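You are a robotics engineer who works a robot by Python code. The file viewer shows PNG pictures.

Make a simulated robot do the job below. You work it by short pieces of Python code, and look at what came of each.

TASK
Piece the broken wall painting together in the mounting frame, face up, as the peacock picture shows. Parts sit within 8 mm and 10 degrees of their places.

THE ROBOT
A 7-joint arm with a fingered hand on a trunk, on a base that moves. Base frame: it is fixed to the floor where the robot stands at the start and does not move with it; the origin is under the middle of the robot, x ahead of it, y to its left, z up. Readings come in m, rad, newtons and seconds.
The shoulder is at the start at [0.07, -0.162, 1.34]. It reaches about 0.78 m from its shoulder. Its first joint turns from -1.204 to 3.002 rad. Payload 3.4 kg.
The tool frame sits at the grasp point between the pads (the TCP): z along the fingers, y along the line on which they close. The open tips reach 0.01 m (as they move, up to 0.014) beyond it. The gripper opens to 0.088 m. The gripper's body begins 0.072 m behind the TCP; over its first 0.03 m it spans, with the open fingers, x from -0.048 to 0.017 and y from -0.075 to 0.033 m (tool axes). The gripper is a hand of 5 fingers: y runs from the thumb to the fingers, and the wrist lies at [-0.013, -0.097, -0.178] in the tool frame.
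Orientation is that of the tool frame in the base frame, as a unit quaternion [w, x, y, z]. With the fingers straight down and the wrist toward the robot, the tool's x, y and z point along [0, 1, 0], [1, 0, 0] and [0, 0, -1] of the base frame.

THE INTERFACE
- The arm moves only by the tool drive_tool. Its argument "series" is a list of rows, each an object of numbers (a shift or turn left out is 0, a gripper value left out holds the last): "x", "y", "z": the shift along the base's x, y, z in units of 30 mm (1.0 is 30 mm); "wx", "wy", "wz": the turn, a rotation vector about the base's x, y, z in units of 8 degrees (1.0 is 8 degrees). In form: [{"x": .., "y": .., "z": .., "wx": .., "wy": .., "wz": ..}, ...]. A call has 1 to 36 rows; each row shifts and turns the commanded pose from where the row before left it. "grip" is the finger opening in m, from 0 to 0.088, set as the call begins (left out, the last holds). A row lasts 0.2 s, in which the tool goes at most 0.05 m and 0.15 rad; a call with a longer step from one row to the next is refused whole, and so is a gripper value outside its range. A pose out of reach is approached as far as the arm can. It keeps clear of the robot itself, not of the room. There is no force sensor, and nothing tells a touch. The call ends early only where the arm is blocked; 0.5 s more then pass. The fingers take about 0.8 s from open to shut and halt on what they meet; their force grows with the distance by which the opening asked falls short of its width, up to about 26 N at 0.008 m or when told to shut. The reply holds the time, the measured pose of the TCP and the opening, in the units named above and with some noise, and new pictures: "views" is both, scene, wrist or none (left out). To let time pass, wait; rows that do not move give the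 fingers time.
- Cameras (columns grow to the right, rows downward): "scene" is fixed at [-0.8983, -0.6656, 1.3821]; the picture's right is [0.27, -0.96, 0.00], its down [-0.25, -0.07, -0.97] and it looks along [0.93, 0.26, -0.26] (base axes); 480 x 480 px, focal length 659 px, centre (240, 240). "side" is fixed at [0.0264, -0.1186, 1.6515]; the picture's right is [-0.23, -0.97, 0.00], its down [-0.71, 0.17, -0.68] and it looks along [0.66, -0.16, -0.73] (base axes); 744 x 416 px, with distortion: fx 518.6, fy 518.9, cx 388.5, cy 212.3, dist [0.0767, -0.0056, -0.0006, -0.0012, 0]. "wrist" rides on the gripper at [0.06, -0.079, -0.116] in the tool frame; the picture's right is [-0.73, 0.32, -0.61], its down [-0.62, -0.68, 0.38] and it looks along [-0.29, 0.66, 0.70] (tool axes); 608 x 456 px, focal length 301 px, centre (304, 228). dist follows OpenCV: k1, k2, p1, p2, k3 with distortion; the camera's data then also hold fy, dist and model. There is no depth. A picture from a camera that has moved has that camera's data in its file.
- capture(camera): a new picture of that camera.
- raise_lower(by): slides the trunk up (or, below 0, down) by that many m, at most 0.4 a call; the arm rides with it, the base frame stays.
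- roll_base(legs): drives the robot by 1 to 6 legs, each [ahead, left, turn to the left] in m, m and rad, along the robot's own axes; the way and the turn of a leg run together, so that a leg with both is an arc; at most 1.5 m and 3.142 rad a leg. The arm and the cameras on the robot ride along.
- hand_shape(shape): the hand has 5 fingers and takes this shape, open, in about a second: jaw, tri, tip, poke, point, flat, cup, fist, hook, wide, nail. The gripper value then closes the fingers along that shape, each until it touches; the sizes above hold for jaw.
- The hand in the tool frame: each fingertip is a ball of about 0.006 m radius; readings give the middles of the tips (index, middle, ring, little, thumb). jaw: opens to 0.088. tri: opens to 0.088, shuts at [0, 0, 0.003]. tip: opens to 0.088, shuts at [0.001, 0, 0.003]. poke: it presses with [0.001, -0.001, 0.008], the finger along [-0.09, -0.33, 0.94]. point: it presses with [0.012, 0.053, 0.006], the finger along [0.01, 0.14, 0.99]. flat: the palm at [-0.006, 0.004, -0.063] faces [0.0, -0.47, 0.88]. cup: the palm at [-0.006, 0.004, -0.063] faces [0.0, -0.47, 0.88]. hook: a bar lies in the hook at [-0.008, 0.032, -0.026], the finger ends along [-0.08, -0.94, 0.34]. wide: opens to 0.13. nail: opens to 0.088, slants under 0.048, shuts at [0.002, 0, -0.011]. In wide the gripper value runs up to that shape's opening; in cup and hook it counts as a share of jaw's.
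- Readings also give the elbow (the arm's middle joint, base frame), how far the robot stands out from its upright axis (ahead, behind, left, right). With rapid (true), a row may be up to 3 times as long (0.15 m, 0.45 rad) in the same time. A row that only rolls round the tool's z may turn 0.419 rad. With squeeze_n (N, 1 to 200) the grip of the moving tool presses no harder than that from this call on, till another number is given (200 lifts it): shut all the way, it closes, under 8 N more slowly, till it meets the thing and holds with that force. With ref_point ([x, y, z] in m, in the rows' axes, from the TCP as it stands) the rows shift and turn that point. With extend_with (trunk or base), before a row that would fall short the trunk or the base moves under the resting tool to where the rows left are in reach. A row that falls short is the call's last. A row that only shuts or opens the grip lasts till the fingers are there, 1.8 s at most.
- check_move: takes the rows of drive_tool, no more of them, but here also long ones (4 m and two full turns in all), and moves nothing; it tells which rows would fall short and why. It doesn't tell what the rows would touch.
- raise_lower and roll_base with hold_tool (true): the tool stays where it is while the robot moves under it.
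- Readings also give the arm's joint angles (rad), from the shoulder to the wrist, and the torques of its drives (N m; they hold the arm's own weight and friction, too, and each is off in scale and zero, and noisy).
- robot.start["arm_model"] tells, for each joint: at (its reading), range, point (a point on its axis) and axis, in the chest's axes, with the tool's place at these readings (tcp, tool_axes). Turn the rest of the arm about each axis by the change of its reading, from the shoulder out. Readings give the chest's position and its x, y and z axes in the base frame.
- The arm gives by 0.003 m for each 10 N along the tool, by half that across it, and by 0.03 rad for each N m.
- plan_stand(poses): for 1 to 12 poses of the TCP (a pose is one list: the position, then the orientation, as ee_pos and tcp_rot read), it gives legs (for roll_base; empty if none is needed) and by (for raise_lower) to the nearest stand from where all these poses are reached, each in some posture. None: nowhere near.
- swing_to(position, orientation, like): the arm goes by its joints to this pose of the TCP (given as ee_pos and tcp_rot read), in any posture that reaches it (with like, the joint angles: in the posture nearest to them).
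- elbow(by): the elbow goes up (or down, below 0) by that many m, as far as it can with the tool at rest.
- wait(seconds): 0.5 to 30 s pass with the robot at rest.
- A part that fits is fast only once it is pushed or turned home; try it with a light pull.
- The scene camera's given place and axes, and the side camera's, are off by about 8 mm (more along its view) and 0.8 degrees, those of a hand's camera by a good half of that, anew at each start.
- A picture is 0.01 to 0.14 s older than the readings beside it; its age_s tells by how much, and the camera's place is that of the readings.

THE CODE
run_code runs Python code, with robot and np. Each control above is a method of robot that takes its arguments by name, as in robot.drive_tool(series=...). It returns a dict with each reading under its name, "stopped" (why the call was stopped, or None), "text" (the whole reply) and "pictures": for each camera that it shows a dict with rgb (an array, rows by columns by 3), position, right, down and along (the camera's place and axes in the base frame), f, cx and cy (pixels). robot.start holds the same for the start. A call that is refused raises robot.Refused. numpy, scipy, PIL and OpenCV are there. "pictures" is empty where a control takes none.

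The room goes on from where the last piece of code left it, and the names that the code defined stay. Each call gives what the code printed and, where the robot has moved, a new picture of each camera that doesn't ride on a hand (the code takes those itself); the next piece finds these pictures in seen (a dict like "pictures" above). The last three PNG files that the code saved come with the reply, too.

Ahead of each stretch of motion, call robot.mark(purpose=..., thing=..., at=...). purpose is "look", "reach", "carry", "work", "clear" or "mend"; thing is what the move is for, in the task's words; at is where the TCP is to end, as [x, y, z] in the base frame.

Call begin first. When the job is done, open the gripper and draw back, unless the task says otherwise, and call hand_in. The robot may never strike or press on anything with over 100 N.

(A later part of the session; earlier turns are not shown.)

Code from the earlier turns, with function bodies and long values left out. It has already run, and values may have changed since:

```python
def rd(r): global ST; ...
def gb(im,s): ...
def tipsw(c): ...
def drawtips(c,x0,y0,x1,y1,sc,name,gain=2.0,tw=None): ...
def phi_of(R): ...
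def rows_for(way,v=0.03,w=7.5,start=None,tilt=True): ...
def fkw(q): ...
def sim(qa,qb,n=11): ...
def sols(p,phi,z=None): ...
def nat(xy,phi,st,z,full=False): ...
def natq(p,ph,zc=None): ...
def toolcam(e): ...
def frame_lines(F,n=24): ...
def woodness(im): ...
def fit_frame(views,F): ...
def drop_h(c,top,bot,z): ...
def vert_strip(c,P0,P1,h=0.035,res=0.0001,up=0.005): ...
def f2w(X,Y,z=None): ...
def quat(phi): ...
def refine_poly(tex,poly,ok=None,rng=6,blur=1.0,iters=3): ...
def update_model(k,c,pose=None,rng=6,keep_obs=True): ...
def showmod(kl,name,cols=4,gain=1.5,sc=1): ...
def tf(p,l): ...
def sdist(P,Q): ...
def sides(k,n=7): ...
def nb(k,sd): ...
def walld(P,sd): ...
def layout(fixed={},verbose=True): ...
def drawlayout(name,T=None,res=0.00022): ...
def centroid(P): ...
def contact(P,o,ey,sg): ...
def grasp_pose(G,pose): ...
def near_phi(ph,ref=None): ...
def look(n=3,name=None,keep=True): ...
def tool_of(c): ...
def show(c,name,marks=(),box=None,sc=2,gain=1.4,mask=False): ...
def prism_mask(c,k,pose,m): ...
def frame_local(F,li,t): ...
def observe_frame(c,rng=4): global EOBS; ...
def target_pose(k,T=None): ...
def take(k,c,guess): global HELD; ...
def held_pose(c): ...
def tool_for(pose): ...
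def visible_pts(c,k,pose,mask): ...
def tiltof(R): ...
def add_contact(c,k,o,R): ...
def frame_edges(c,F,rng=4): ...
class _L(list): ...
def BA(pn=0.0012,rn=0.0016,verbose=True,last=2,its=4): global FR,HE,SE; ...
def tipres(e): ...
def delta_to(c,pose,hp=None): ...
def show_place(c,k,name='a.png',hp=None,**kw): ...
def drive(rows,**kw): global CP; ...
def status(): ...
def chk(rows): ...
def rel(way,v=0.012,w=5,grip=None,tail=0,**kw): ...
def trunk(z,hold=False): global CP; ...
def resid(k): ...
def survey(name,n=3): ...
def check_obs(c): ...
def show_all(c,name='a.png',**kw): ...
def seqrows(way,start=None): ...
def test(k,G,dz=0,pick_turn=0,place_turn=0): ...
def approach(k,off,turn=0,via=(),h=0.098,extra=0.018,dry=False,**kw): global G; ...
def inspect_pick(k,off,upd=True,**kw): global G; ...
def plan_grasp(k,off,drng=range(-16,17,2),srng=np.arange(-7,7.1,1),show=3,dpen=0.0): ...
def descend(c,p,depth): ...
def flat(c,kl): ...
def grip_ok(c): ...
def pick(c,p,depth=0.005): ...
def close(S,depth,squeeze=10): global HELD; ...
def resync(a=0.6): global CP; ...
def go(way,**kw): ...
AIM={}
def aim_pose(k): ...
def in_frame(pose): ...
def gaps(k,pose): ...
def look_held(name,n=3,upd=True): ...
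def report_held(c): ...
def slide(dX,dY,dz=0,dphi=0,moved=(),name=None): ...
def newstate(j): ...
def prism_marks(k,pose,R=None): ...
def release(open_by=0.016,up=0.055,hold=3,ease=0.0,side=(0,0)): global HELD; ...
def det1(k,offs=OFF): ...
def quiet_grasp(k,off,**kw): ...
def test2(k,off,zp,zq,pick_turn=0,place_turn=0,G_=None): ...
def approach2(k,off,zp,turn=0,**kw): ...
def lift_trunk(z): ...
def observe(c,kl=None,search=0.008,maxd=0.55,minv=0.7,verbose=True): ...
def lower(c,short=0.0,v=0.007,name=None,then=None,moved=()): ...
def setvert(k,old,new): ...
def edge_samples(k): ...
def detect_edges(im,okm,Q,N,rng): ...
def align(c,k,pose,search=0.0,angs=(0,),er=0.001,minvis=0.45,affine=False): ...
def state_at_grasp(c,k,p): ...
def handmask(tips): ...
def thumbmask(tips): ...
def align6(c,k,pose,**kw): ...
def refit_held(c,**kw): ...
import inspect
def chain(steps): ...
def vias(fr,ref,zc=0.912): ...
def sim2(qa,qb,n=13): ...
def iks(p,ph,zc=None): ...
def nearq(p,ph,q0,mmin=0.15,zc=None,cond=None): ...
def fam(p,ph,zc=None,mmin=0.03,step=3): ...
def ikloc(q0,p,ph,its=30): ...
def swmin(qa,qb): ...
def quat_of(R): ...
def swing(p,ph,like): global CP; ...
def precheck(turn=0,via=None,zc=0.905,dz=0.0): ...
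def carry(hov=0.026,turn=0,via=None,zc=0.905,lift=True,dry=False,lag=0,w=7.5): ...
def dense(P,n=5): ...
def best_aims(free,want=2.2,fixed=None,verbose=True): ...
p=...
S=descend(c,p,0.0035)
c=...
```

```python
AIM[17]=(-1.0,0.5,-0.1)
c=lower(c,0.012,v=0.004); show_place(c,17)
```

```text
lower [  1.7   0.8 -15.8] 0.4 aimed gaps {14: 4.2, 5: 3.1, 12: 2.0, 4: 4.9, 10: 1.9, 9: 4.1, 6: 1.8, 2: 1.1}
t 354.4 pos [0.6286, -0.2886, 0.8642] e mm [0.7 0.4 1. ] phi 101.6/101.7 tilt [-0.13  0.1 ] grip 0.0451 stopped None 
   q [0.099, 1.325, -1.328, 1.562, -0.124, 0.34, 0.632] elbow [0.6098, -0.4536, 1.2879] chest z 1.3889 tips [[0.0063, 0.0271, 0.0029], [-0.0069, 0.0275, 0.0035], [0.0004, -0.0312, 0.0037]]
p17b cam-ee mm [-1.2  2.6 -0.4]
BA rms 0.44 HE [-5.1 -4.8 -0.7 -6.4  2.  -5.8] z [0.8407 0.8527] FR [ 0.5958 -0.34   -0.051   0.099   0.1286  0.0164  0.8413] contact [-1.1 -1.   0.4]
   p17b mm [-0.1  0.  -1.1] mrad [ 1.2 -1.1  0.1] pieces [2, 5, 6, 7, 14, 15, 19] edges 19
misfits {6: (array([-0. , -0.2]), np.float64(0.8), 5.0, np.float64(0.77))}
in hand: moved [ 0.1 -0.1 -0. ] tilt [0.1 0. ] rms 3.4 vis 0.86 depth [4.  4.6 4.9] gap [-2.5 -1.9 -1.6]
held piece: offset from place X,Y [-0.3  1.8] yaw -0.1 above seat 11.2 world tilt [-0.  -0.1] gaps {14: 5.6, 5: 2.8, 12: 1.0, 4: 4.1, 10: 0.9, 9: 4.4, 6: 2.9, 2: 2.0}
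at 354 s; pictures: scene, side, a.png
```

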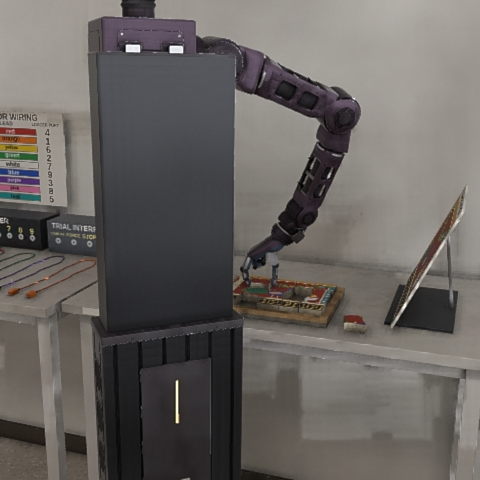

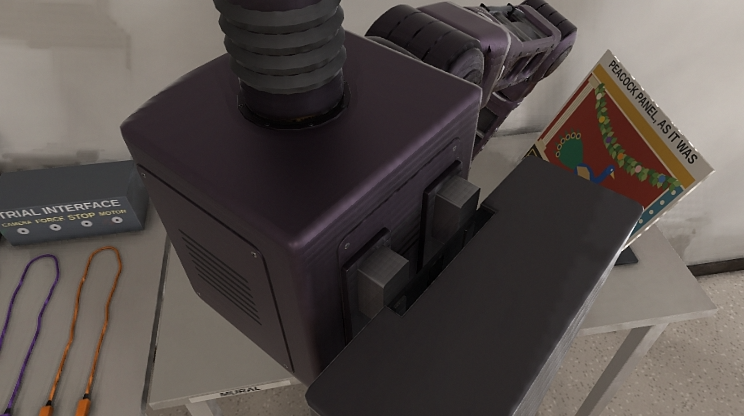

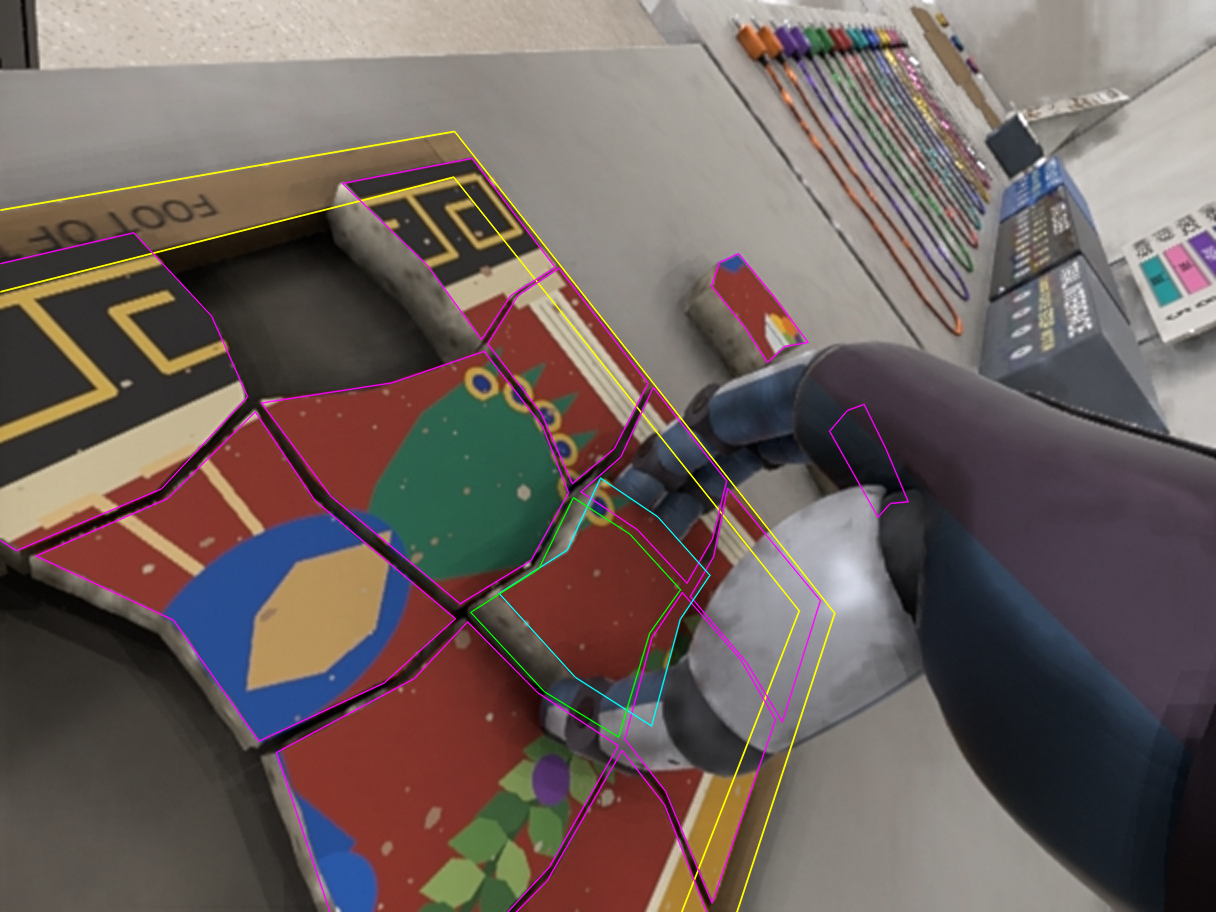

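```python
for j in (6,12,10,2): newstate(j)
c=release(open_by=0.011,up=0.05,ease=0.001,hold=4); show_all(c); flat(c,[6,2,14])
```

```text
t 356.3 pos [0.6277, -0.2898, 0.9145] e mm [-0.1 -0.3  0.5] phi 101.6/101.7 tilt [0. 0.] grip 0.0559 stopped None 
   q [0.112, 1.484, -1.33, 1.765, -0.129, 0.29, 0.679] elbow [0.6146, -0.4681, 1.3317] chest z 1.3888 tips [[0.0073, 0.0337, 0.0027], [-0.0078, 0.0345, 0.003], [-0.0009, -0.035, 0.0027]]
r17 cam-ee mm [-1.5  1.7 -2.1]
BA rms 0.44 HE [-5.1 -4.8 -0.7 -6.4  2.  -5.8] z [0.8407 0.8527] FR [ 0.5958 -0.34   -0.051   0.099   0.1286  0.0164  0.8413] contact [-1.1 -1.   0.4]
   r17 mm [0.2 0.7 0. ] mrad [-0.  -1.4  0.5] pieces [2, 4, 5, 6, 7, 9, 12, 14, 15, 17, 19] edges 18
placed: {14: (0.2, -0.3, -0.9), 19: (0.3, 0.2, -1.4), 8: (0.7, -0.7, -0.5), 20: (0.3, 2.0, 3.1), 18: (1.2, 0.4, 0.5), 3: (0.3, -0.4, -0.0), 5: (-0.9, 0.5, -0.8), 12: (-0.3, 0.7, 0.3), 4: (-0.1, -0.4, 1.9), 16: (-1.3, -0.4, -2.0), 10: (-1.3, 0.8, 0.6), 9: (-0.7, 0.9, -0.5), 6: (0.8, 1.0, 0.1), 7: (0.5, 0.2, 0.3), 1: (-0.7, 0.7, 0.0), 2: (-0.1, 0.1, -0.5), 17: (-1.1, -0.2, -0.6)}
  piece 17 dz mm -0.7 tilt [-0.4 -0.8] rms 1.9 vis 1.00
gaps {14: 3.6, 5: 3.6, 12: 2.5, 4: 5.0, 10: 1.8, 9: 4.0, 6: 1.1, 2: 1.1}
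  piece 6 dz mm 0.1 tilt [0.2 0. ] rms 1.6 vis 0.97
  piece 2 dz mm 0.6 tilt [ 0.1 -0.3] rms 1.6 vis 1.00
  piece 14 dz mm -0.8 tilt [-0.1  0.5] rms 2.7 vis 1.00
at 356 s; pictures: scene, side, a.png
```

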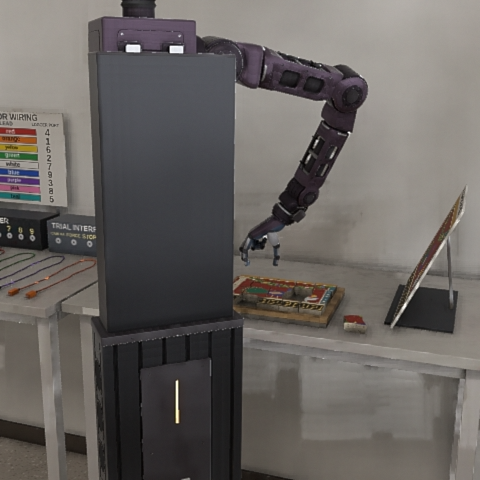

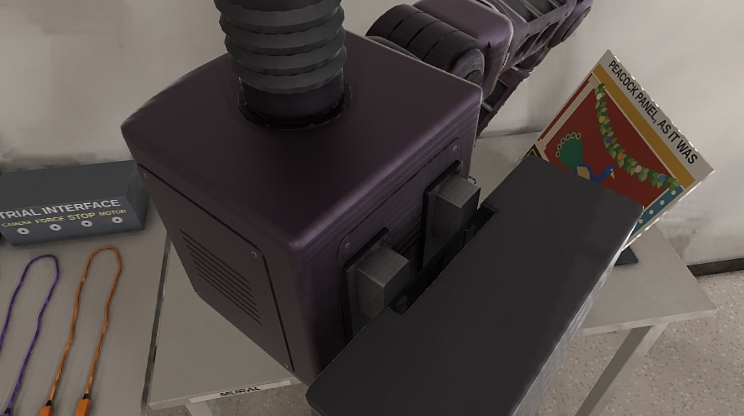

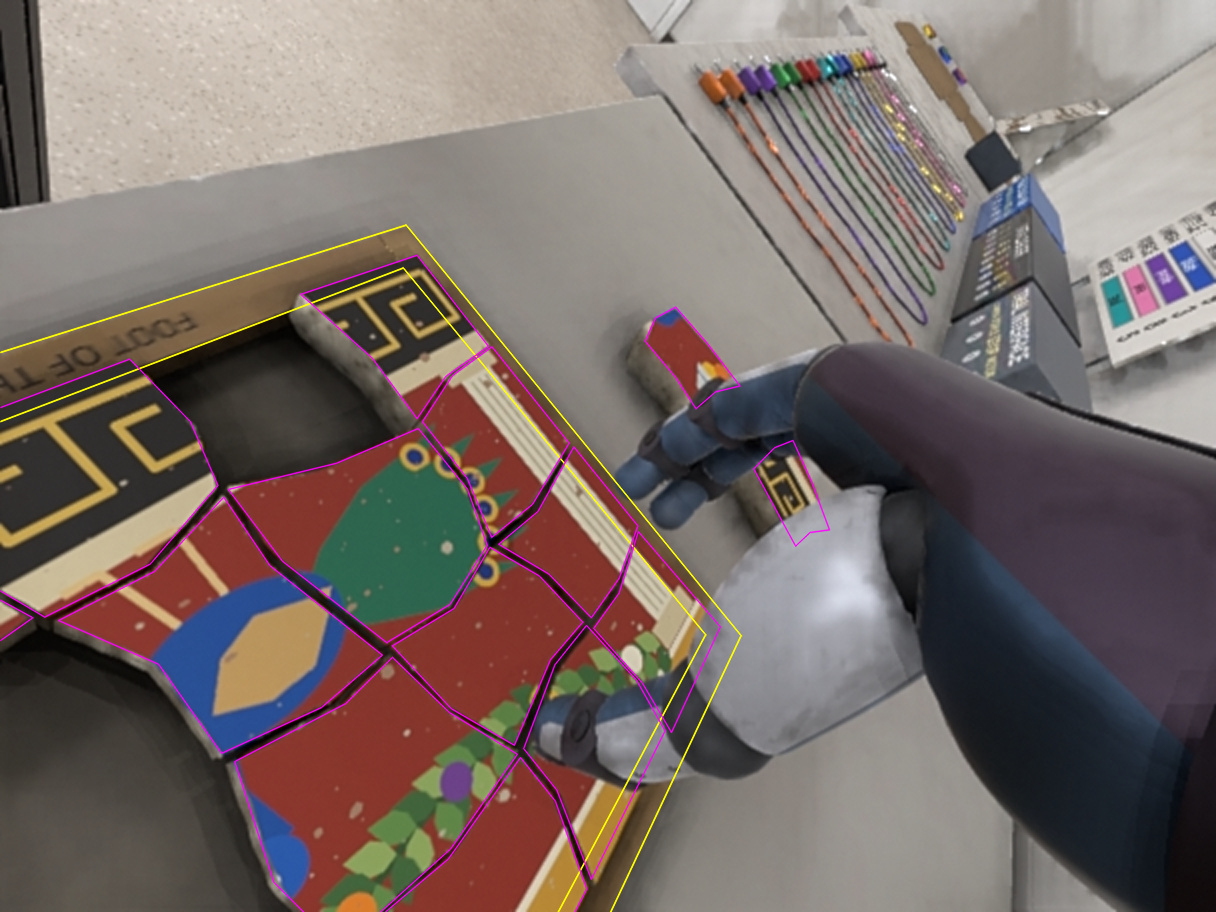

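```python
for zp in (1.389,1.42):
    chain([(13,0,zp,1.445,58,-15),(11,180,1.445,1.42,-74,180)])
chain([(13,0,1.389,1.445,58,-15),(11,180,1.445,1.42,-74,180),(15,90,1.40,1.44,171,81)])
chain([(13,0,1.389,1.445,58,-15),(11,0,1.42,1.445,102,-2)])
chain([(13,0,1.389,1.445,58,-15),(11,90,1.445,1.445,184,78)])
g=plan_grasp(13,0,show=6)
```

```text
[13, 11] every row is in reach 
[13, 11] every row is in reach 
[13, 11, 15] every row is in reach 
[13, 11] every row is in reach 
[13, 11] every row is in reach 
cost 4.04 d -10 s 2 width 49.8 (1, -6, 10) 0.7
cost 4.05 d -12 s 1 width 49.8 (3, -4, 12) 0.5
cost 4.14 d -10 s 1 width 49.6 (1, -6, 10) 0.9
cost 4.14 d -12 s 2 width 50.0 (3, -4, 12) 0.4
cost 4.24 d -10 s 3 width 50.1 (1, -6, 10) 0.6
cost 4.25 d -12 s 0 width 49.6 (3, -4, 12) 0.6
at 356 s; pictures: scene, side
```

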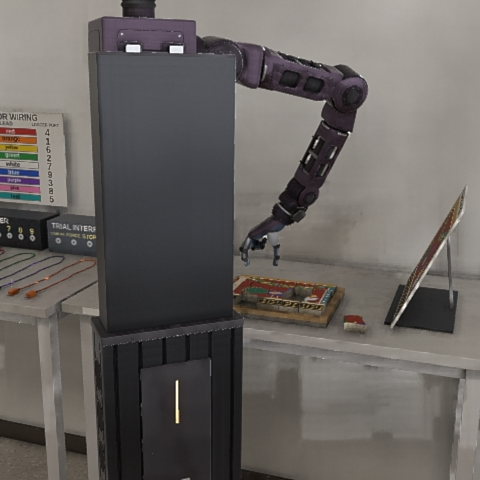

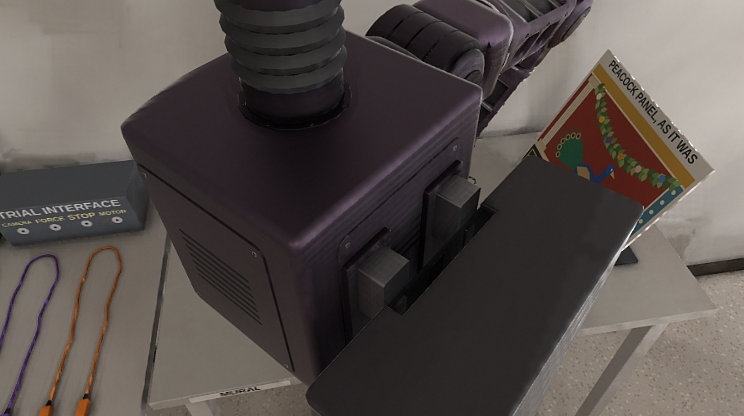

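```python
if approach2(13,0,ST['chest position'][2]):
    c,p=inspect_pick(13,0)
```

```text
cost 4.04 d -10 s 2 width 49.8 (1, -6, 10) 0.7
t 358.6 pos [0.7101, -0.0907, 0.938] e mm [-1.4  1.4 -0.7] phi 59.6/59.6 tilt [-0.16  0.28] grip 0.0679 stopped None 
   q [0.846, 1.148, -1.738, 1.906, 0.126, -0.524, 1.243] elbow [0.6714, -0.3822, 1.2826] chest z 1.3889 tips [[0.007, 0.0386, 0.0038], [-0.0068, 0.0402, 0.0037], [0.0001, -0.0405, 0.0031]]
h13 cam-ee mm [ 1.3  1.  -1.2]
BA rms 0.44 HE [-5.1 -4.8 -0.7 -6.4  2.  -5.8] z [0.8407 0.8527] FR [ 0.5958 -0.34   -0.051   0.099   0.1286  0.0164  0.8413] contact [-1.1 -1.1  0.4]
   h13 mm [0.3 1.1 0.1] mrad [-0.4  0.1 -0.5] pieces [13, 15] edges 0
placed: {14: (0.2, -0.3, -0.9), 19: (0.3, 0.2, -1.4), 8: (0.7, -0.7, -0.5), 20: (0.3, 2.0, 3.1), 18: (1.2, 0.4, 0.5), 3: (0.3, -0.4, -0.0), 5: (-0.9, 0.5, -0.8), 12: (-0.3, 0.7, 0.3), 4: (-0.1, -0.4, 1.9), 16: (-1.3, -0.4, -2.0), 10: (-1.2, 0.8, 0.6), 9: (-0.7, 0.9, -0.5), 6: (0.8, 1.0, 0.1), 7: (0.5, 0.2, 0.3), 1: (-0.7, 0.7, 0.0), 2: (-0.1, 0.1, -0.5), 17: (-1.1, -0.2, -0.6)}
vis 1.0 rms 7.433207053180765
cost 2.95 d -10 s 1 width 50.6 (2, -8, 10) 0.4
cost 2.98 d -8 s 2 width 50.8 (0, -10, 8) 0.5
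clearance to others mm 51.5 to itself [7.1 7.4 7.2]
at 359 s; pictures: scene, side, a.png, b.png
```

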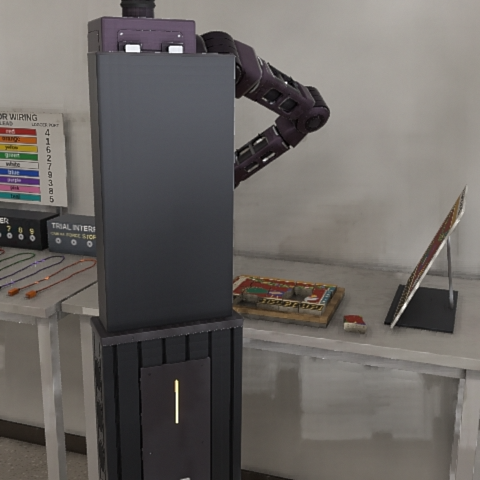

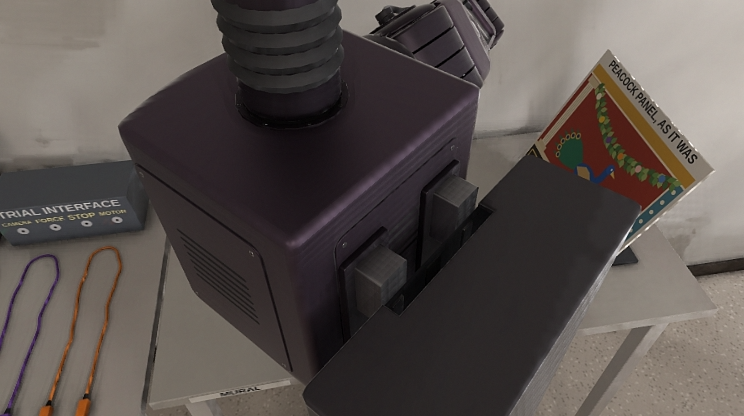

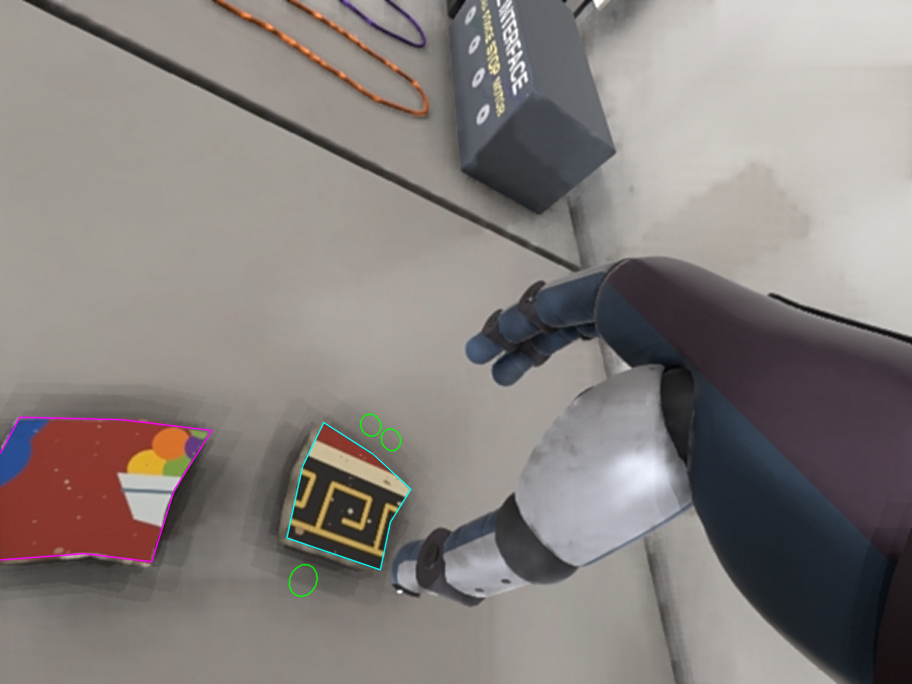

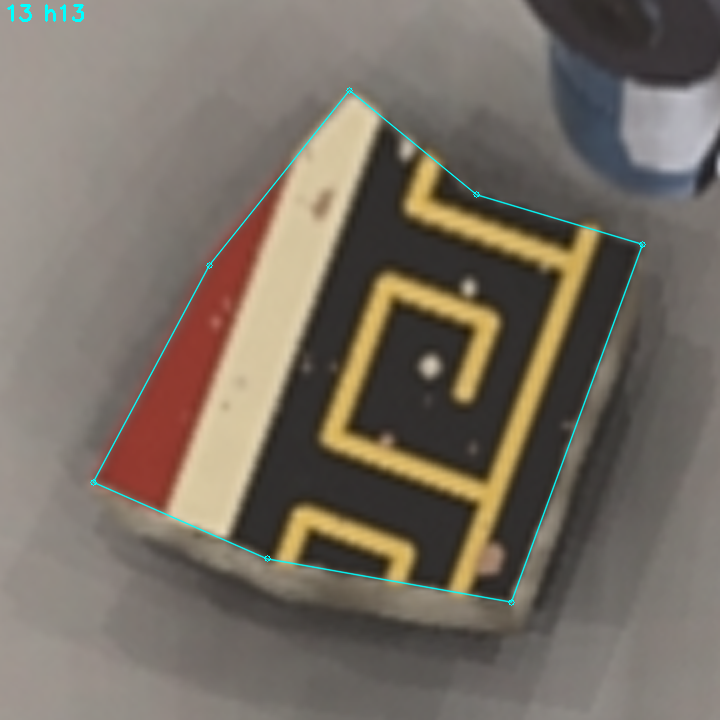

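```python
setvert(13,(267,558),(288,566)); setvert(13,(476,194),(478,191))
showmod([13],'b.png',cols=1,sc=2)
layout(); G=plan_grasp(13,0,show=2)
S=descend(c,p,0.0035)
if S and S['gap'].min()>0.0015 and 0.001<S['depth']<0.009:
    c=close(S,0.004); print(grip_ok(c)); refit_held(c,touch=True)
BAIM=best_aims([13,15,11])
```

```text
gap [2.4779 1.4514] rms 0.2937061483273285
cost 2.97 d -10 s 1 width 50.6 (2, -8, 10) 0.4
cost 3.00 d -8 s 2 width 50.7 (0, -10, 8) 0.5
descend [ 0.0013 -0.0028 -0.0979] 0.15351273241020635
t 360.2 pos [0.714, -0.0953, 0.8404] e mm [ 2.  -1.3 -0. ] phi 59.6/59.8 tilt [-0.16  0.28] grip 0.0679 stopped None 
   q [0.569, 0.944, -1.571, 1.511, -0.129, -0.344, 1.379] elbow [0.6473, -0.3554, 1.2171] chest z 1.389 tips [[0.007, 0.0386, 0.0038], [-0.0068, 0.0402, 0.0037], [0.0001, -0.0405, 0.0031]]
g13 cam-ee mm [-0.4  2.2 -0.9]
at grasp: offset in tool mm [ 1.6 -0.4] depth [5.1 5.1 4.7] gap [7.7 9.8 8.6] tilt [0.3 0.2] rms 3.0 vis 0.83
t 362.3 pos [0.7139, -0.0954, 0.8403] e mm [ 1.9 -1.4 -0.1] phi 59.6/59.8 tilt [-0.16  0.28] grip 0.0452 stopped None 
   q [0.569, 0.946, -1.571, 1.513, -0.129, -0.344, 1.379] elbow [0.6473, -0.3554, 1.2171] chest z 1.3889 tips [[0.0068, 0.028, 0.0029], [-0.008, 0.0281, 0.0029], [-0.0005, -0.0308, 0.0013]]
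c13 cam-ee mm [-0.4  2.3 -0.9]
held: shift in tool [ 0.1 -0.9  0.3] turn 0.7 depth [4.  4.1 2.6] gap [-2.  -1.  -1.6] tilt [0.4 0.1] rms 3.9 vis 0.78
True
o [ 0.7  2.  -1.2] depth [4.  4.1 2.6] gap [-2.  -1.  -1.6] tilt [0.4 0.1] rms 3.9 vis 0.77
13 (-0.2, 0.3, -0.5) {14: 4.2, 19: 1.9, 5: 3.0, 7: 2.1, 2: 1.8, 'foot': 1.1}
15 (-0.6, 0.3, -0.2) {14: 1.4, 20: 2.7, 18: 1.1, 3: 3.6, 6: 4.0, 7: 1.6, 1: 1.8, 11: 1.3}
11 (-0.2, -0.2, -0.9) {14: 4.3, 20: -0.7, 18: 2.3, 16: -0.2, 9: -0.1, 6: 0.8, 15: 1.3}
at 362 s; pictures: scene, side, b.png, a.png
```

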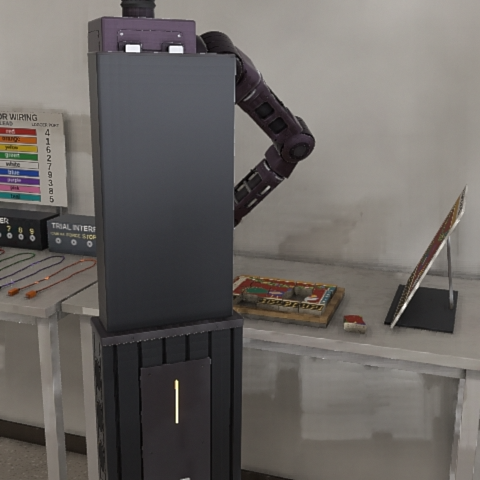

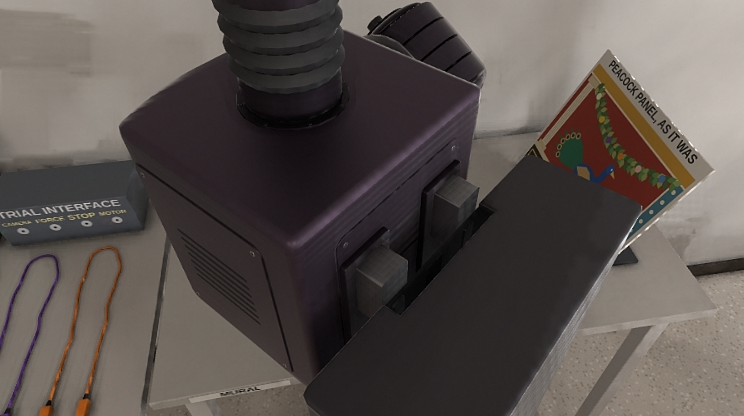

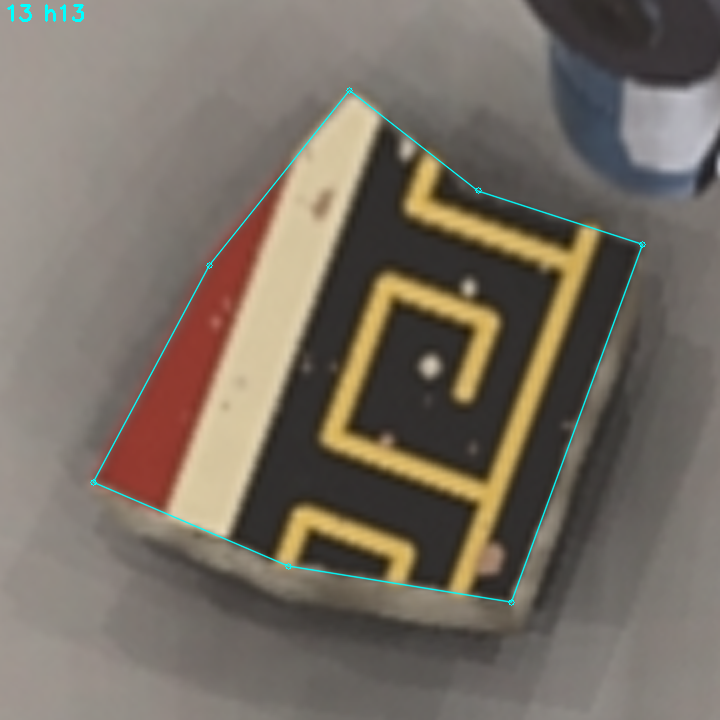

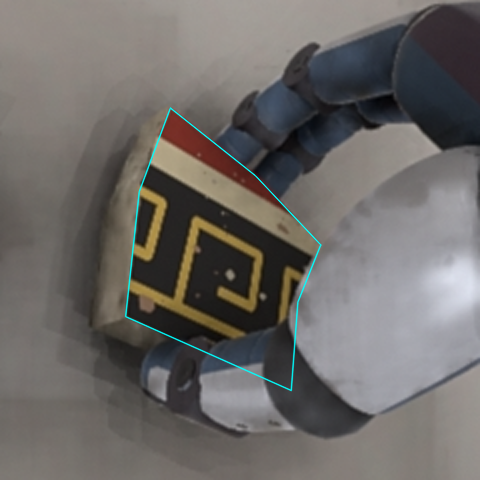

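```python
AIM[13]=(0.1,0.3,-0.5)
lift_trunk(1.447)
if precheck(zc=0.912) and carry(0.027,zc=0.912,lift=False):
    c=look_held('p13a'); show_place(c,13)
```

```text
t 363.6 pos [0.7144, -0.0943, 0.8985] e mm [ 2.4 -0.3 -0. ] phi 59.5/59.8 tilt [-0.16  0.28] grip 0.0452 stopped None 
   q [0.588, 0.941, -1.604, 1.508, -0.162, -0.346, 1.428] elbow [0.6483, -0.3516, 1.2789] chest z 1.4491 tips [[0.0068, 0.028, 0.0029], [-0.008, 0.0281, 0.0029], [-0.0005, -0.0308, 0.0013]]
phi -> -13 every row is in reach
t 366.6 pos [0.5263, -0.2847, 0.8784] e mm [-0.8 -0.  -0.1] phi -12.9/-12.8 tilt [0.02 0.16] grip 0.0449 stopped None 
   q [-0.447, 0.836, -0.991, 1.833, -0.569, -1.309, 2.347] elbow [0.4826, -0.4573, 1.2396] chest z 1.4487 tips [[0.0068, 0.028, 0.0029], [-0.0081, 0.0283, 0.0032], [-0.0005, -0.0308, 0.0013]]
p13a cam-ee mm [-0.1 -0.4 -1.3]
BA rms 0.44 HE [-5.1 -4.8 -0.7 -6.3  1.9 -5.9] z [0.8407 0.8527] FR [ 0.5958 -0.34   -0.051   0.099   0.1286  0.0164  0.8412] contact [-1.2 -1.1  0.4]
   p13a mm [-0.2 -0.8 -0.3] mrad [ 1.3 -0.7  0.9] pieces [3, 4, 5, 9, 10, 12, 17, 19] edges 24
in hand: moved [-0.1 -0.1  0.3] tilt [-0.2  0.7] rms 5.2 vis 0.77 depth [3.5 3.7 2.6] gap [-2.  -0.6 -1.7]
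held piece: offset from place X,Y [-1.1 -0.8] yaw -1.0 above seat 25.5 world tilt [ 0.7 -0.6] gaps {14: 4.6, 19: 3.0, 5: 4.4, 7: 0.6, 2: 2.4, 'foot': -0.1}
at 367 s; pictures: scene, side, a.png
```

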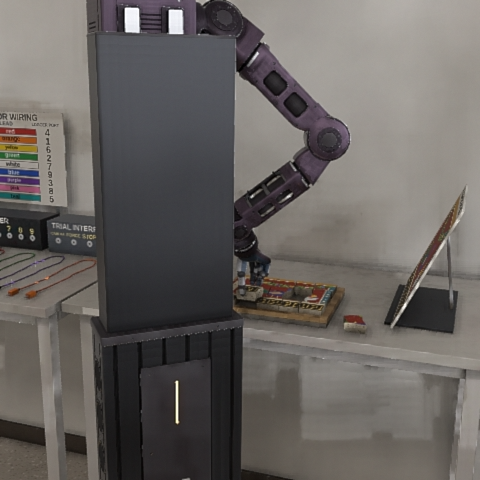

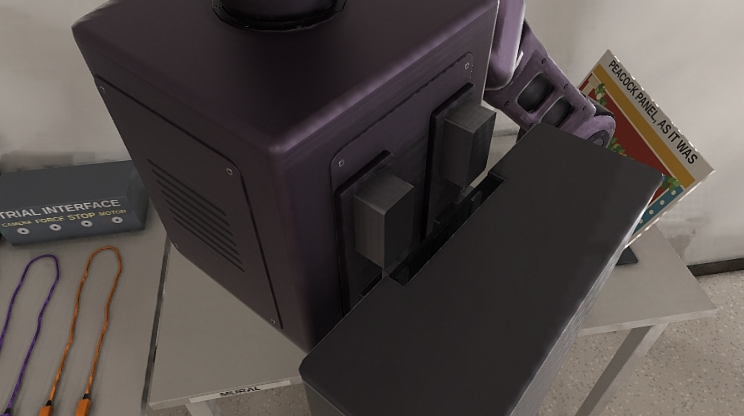

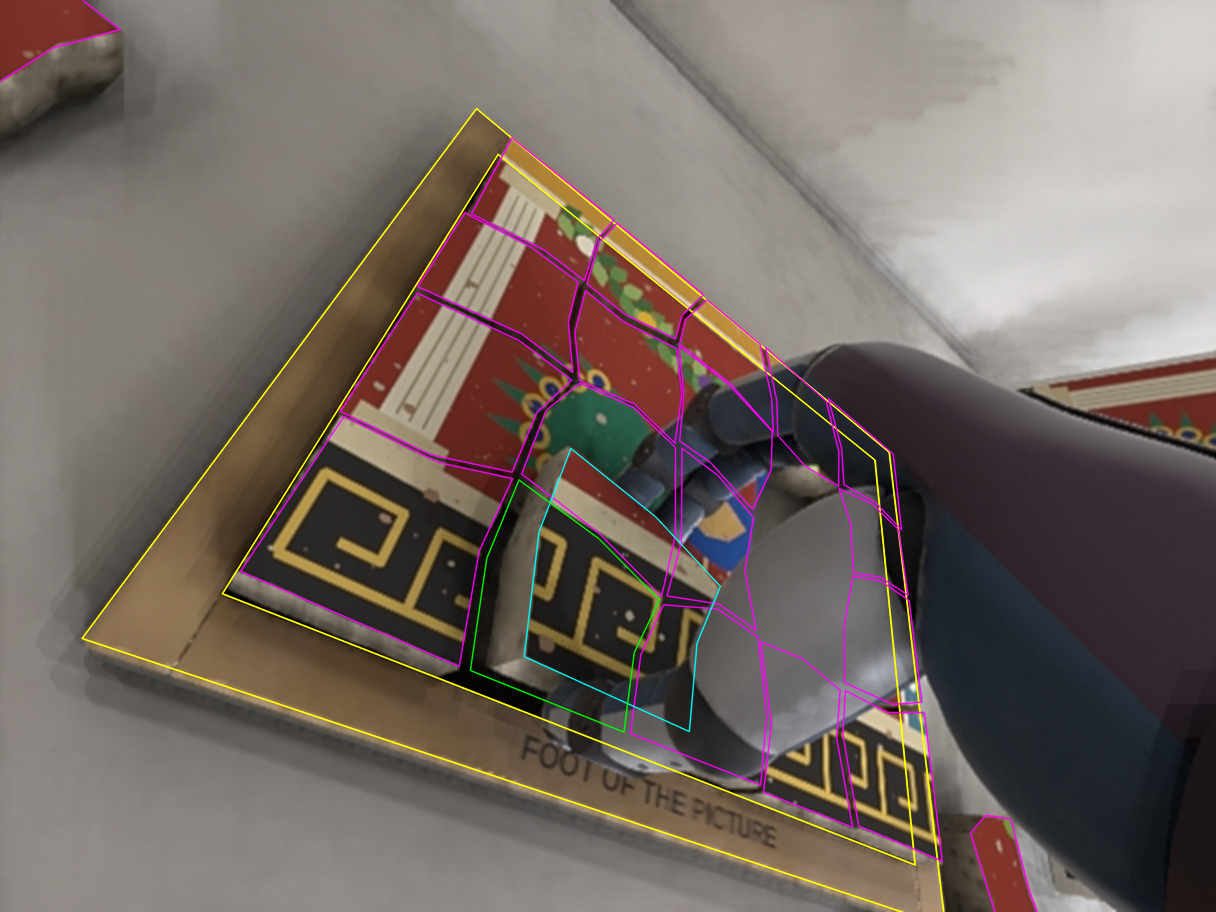

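```python
AIM[13]=(-0.1,0.2,-0.5)
c=lower(c,0.0102,v=0.004); show_place(c,13)
```

```text
lower [  1.1   0.9 -15.3] 0.5 aimed gaps {14: 4.1, 19: 2.0, 5: 3.0, 7: 2.1, 2: 1.7, 'foot': 1.2}
t 367.9 pos [0.5277, -0.2841, 0.8627] e mm [ 0.  -0.3 -0.5] phi -12.3/-12.2 tilt [0.11 0.23] grip 0.0447 stopped None 
   q [-0.517, 0.756, -0.857, 1.759, -0.621, -1.218, 2.278] elbow [0.4579, -0.4545, 1.2326] chest z 1.4485 tips [[0.0068, 0.028, 0.0029], [-0.0077, 0.0269, 0.0035], [-0.0005, -0.0308, 0.0013]]
p13b cam-ee mm [-0.3  0.9 -0.7]
BA rms 0.43 HE [-5.1 -4.8 -0.7 -6.3  1.9 -5.9] z [0.8407 0.8527] FR [ 0.5958 -0.34   -0.051   0.099   0.1286  0.0164  0.8412] contact [-1.1 -1.1  0.4]
   p13b mm [-0.4 -0.5  0.5] mrad [-0.9  0.4 -0.2] pieces [1, 3, 4, 5, 9, 10, 12, 17, 19] edges 24
in hand: moved [ 0.1 -0.2 -0.1] tilt [0.5 0.5] rms 5.1 vis 0.77 depth [3.6 4.4 2.6] gap [-1.7 -1.8 -1.9]
held piece: offset from place X,Y [-0.3  0.8] yaw -0.6 above seat 11.2 world tilt [0.5 0.1] gaps {14: 4.7, 19: 1.5, 5: 2.6, 7: 2.5, 2: 2.1, 'foot': 0.9}
at 368 s; pictures: scene, side, a.png
```

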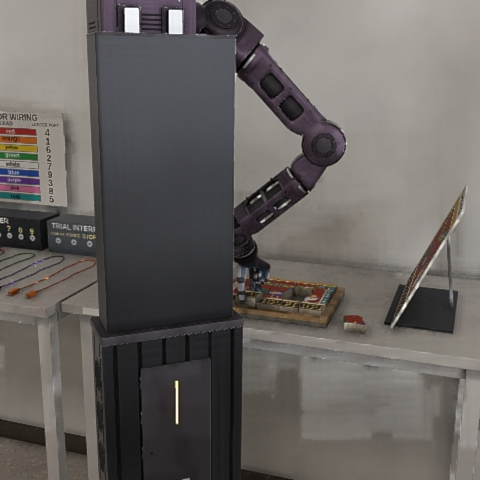

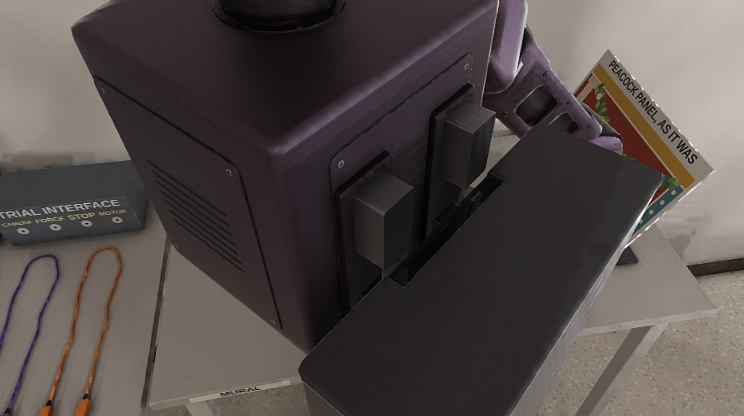

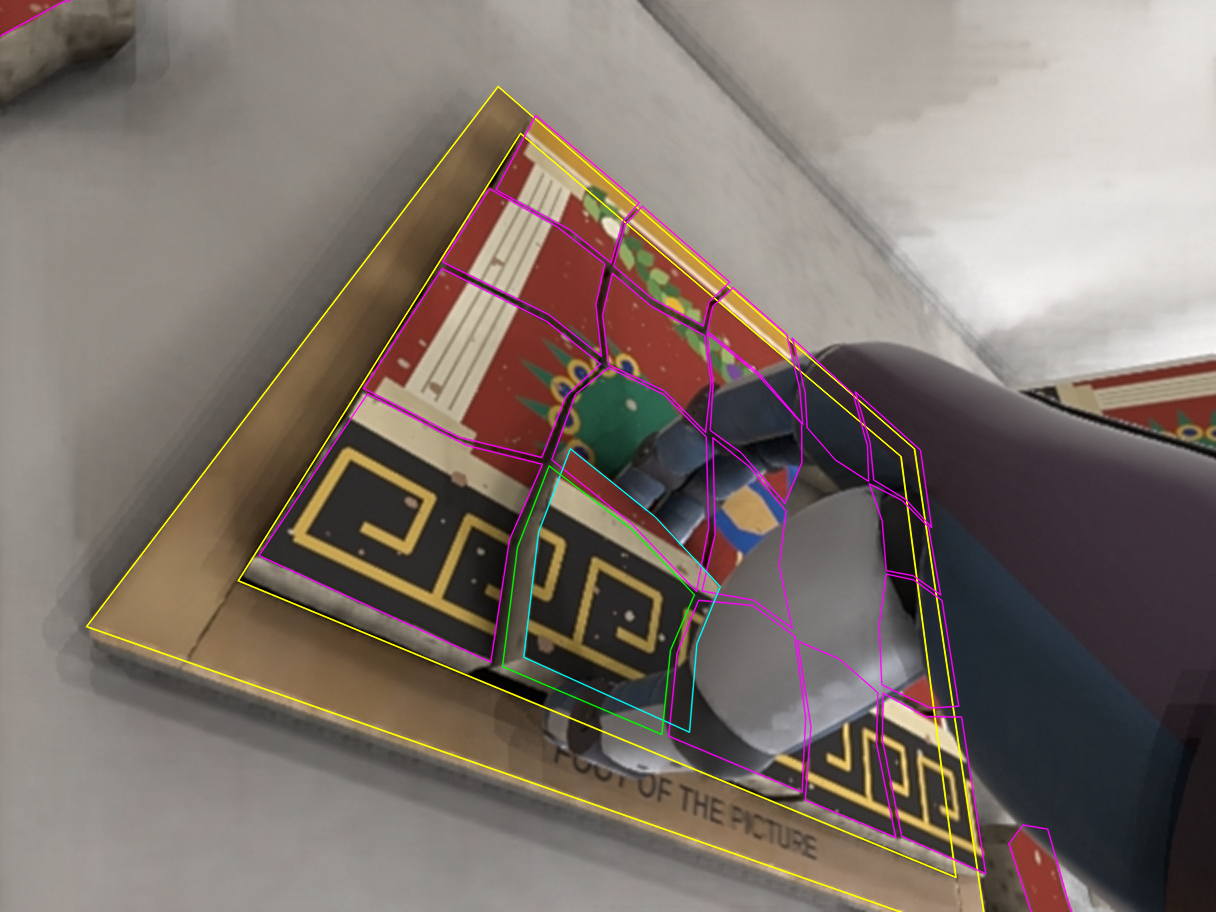

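```python
for j in (2,7,19): newstate(j)
c=release(open_by=0.011,up=0.045,ease=0.0005,hold=4); show_all(c); flat(c,[19,2,7])
test2(11,180,1.447,1.42,0,360); test2(11,180,1.447,1.447,0,360); test2(11,0,1.447,1.447); test2(11,0,1.42,1.447); test2(11,90,1.447,1.447,360,0); test2(11,-90,1.447,1.447)
```

```text
t 370.6 pos [0.5276, -0.2824, 0.9092] e mm [-0.   0.6  0.4] phi -12.3/-12.2 tilt [-0.04  0.41] grip 0.0554 stopped None 
   q [-0.689, 0.764, -0.663, 1.976, -0.623, -1.258, 2.122] elbow [0.4376, -0.4772, 1.255] chest z 1.4484 tips [[0.0076, 0.0342, 0.003], [-0.0075, 0.0345, 0.003], [-0.0006, -0.0346, 0.0026]]
r13 cam-ee mm [-1.  1. -2.]
BA rms 0.43 HE [-5.1 -4.8 -0.7 -6.3  1.9 -5.9] z [0.8407 0.8527] FR [ 0.5958 -0.34   -0.051   0.099   0.1286  0.0164  0.8412] contact [-1.1 -1.1  0.4]
   r13 mm [-0.6 -0.6 -0.6] mrad [1.3 0.5 2.1] pieces [2, 3, 4, 5, 10, 11, 12, 13, 14, 17, 19] edges 24
placed: {14: (0.2, -0.2, -0.9), 19: (0.4, 0.2, -1.0), 8: (0.6, -0.6, -0.5), 20: (0.3, 2.1, 3.1), 18: (1.2, 0.5, 0.4), 3: (0.3, -0.3, -0.0), 5: (-0.9, 0.4, -1.0), 12: (-0.4, 0.7, 0.2), 4: (-0.2, -0.4, 1.8), 16: (-1.3, -0.3, -2.0), 10: (0.5, 0.6, 0.2), 9: (-0.8, 0.9, -0.5), 6: (0.7, 1.0, 0.1), 7: (0.5, 0.1, 0.2), 1: (-0.7, 0.7, -0.0), 2: (-0.4, 0.2, -0.6), 17: (-1.5, -0.3, -0.6), 13: (0.2, -0.1, 1.1)}
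  piece 13 dz mm -0.3 tilt [ 0.1 -0. ] rms 1.7 vis 0.92
gaps {14: 3.5, 19: 1.9, 5: 2.8, 7: 1.7, 2: 1.0, 'foot': 1.0}
  piece 19 dz mm -0.0 tilt [ 0.1 -0.1] rms 2.2 vis 1.00
  piece 2 dz mm 0.6 tilt [0.3 0.1] rms 1.8 vis 0.97
  piece 7 not measured 'NoneType' object is not subscriptable
11 trunk 1.447 1.42 phi -12 -> -75 -> 180 every row is in reach
11 trunk 1.447 1.447 phi -12 -> -75 -> 180 every row is in reach
11 trunk 1.447 1.447 phi -12 -> 102 -> -3 would fall short: row 2 (row 2: joint 7 at its end (1 is at the shoulder); short by 0.03 m and 0.0 rad; another posture of the arm reaches the last po
11 trunk 1.42 1.447 phi -12 -> 102 -> -3 would fall short: row 2 (row 2: joint 7 at its end (1 is at the shoulder); short by 0.004 m and 0.0 rad; another posture of the arm reaches the last p
11 trunk 1.447 1.447 phi -12 -> 186 -> 81 would fall short: row 1, 2, 3, 4, 6 (row 1: joint 3, 5 at its end (1 is at the shoulder); short by 0.043 m and 0.611 rad; another posture of the arm r
11 trunk 1.447 1.447 phi -12 -> 3 -> -102 would fall short: row 5 (row 5: joint 5 at its end (1 is at the shoulder); short by 0.088 m and 0.855 rad; another posture of the arm reaches the last
at 371 s; pictures: scene, side, a.png
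```

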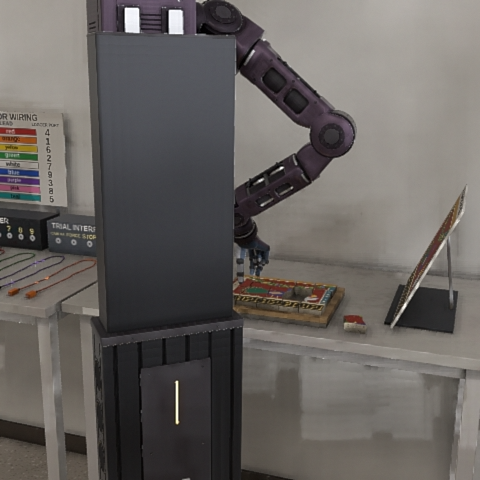

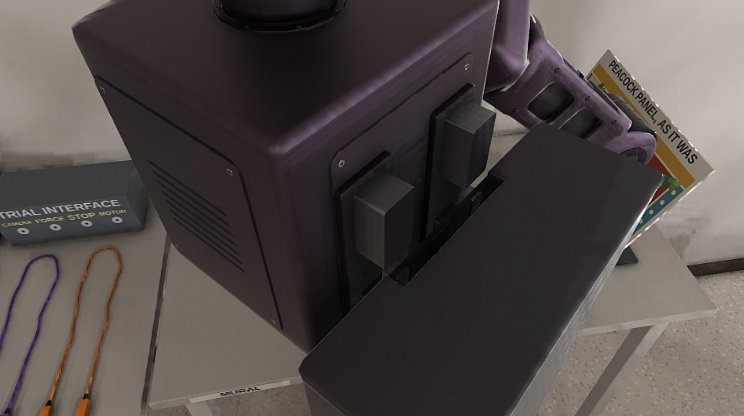

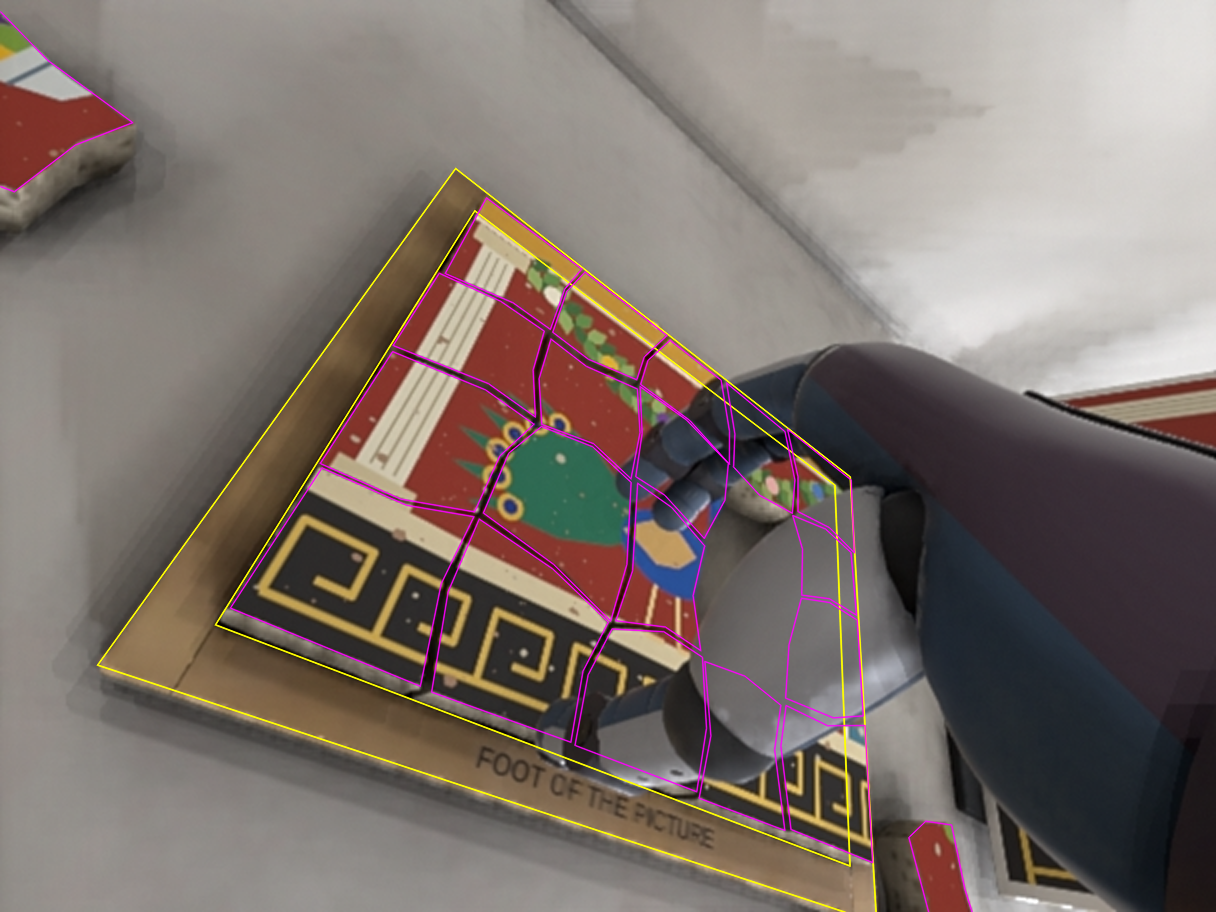

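```python
if approach2(11,180,ST['chest position'][2]):
    c,p=inspect_pick(11,180)
```

```text
cost 0.54 d 2 s -1 width 38.1 (-7, 7, 4) 0.1
t 374.6 pos [0.4922, -0.539, 0.9375] e mm [ 2.3 -1.7 -1.2] phi -75.7/-75.6 tilt [0.11 0.01] grip 0.0554 stopped None 
   q [-1.103, 0.201, 0.499, 1.826, -0.103, -1.004, 1.925] elbow [0.2608, -0.4537, 1.2917] chest z 1.4477 tips [[0.0076, 0.0342, 0.003], [-0.0075, 0.0345, 0.003], [-0.0006, -0.0346, 0.0026]]
h11 cam-ee mm [ 0.2 -1.3 -2.2]
BA rms 0.43 HE [-5.1 -4.8 -0.7 -6.3  1.9 -5.9] z [0.8407 0.8527] FR [ 0.5958 -0.34   -0.051   0.099   0.1286  0.0164  0.8412] contact [-1.2 -1.1  0.3]
   h11 mm [-1.9 -1.9 -0.3] mrad [ 0.6 -0.6  0.8] pieces [3, 11] edges 16
placed: {14: (0.2, -0.2, -0.9), 19: (0.4, 0.2, -0.9), 8: (0.6, -0.6, -0.5), 20: (0.3, 2.1, 3.1), 18: (1.2, 0.5, 0.4), 3: (0.3, -0.3, -0.0), 5: (-0.9, 0.4, -1.0), 12: (-0.4, 0.7, 0.2), 4: (-0.2, -0.4, 1.8), 16: (-1.3, -0.3, -2.0), 10: (0.5, 0.6, 0.2), 9: (-0.8, 0.9, -0.5), 6: (0.7, 1.0, 0.1), 7: (0.5, 0.1, 0.2), 1: (-0.7, 0.7, -0.0), 2: (-0.4, 0.2, -0.6), 17: (-1.5, -0.3, -0.6), 13: (0.2, -0.1, 1.1)}
vis 1.0 rms 6.872069374621037
cost 1.08 d 2 s 0 width 37.3 (-8, 6, 7) 0.1
cost 1.25 d 2 s -1 width 37.2 (-8, 6, 7) -0.2
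clearance to others mm 37.0 to itself [9.4 9.5 9.5]
at 375 s; pictures: scene, side, a.png, b.png
```

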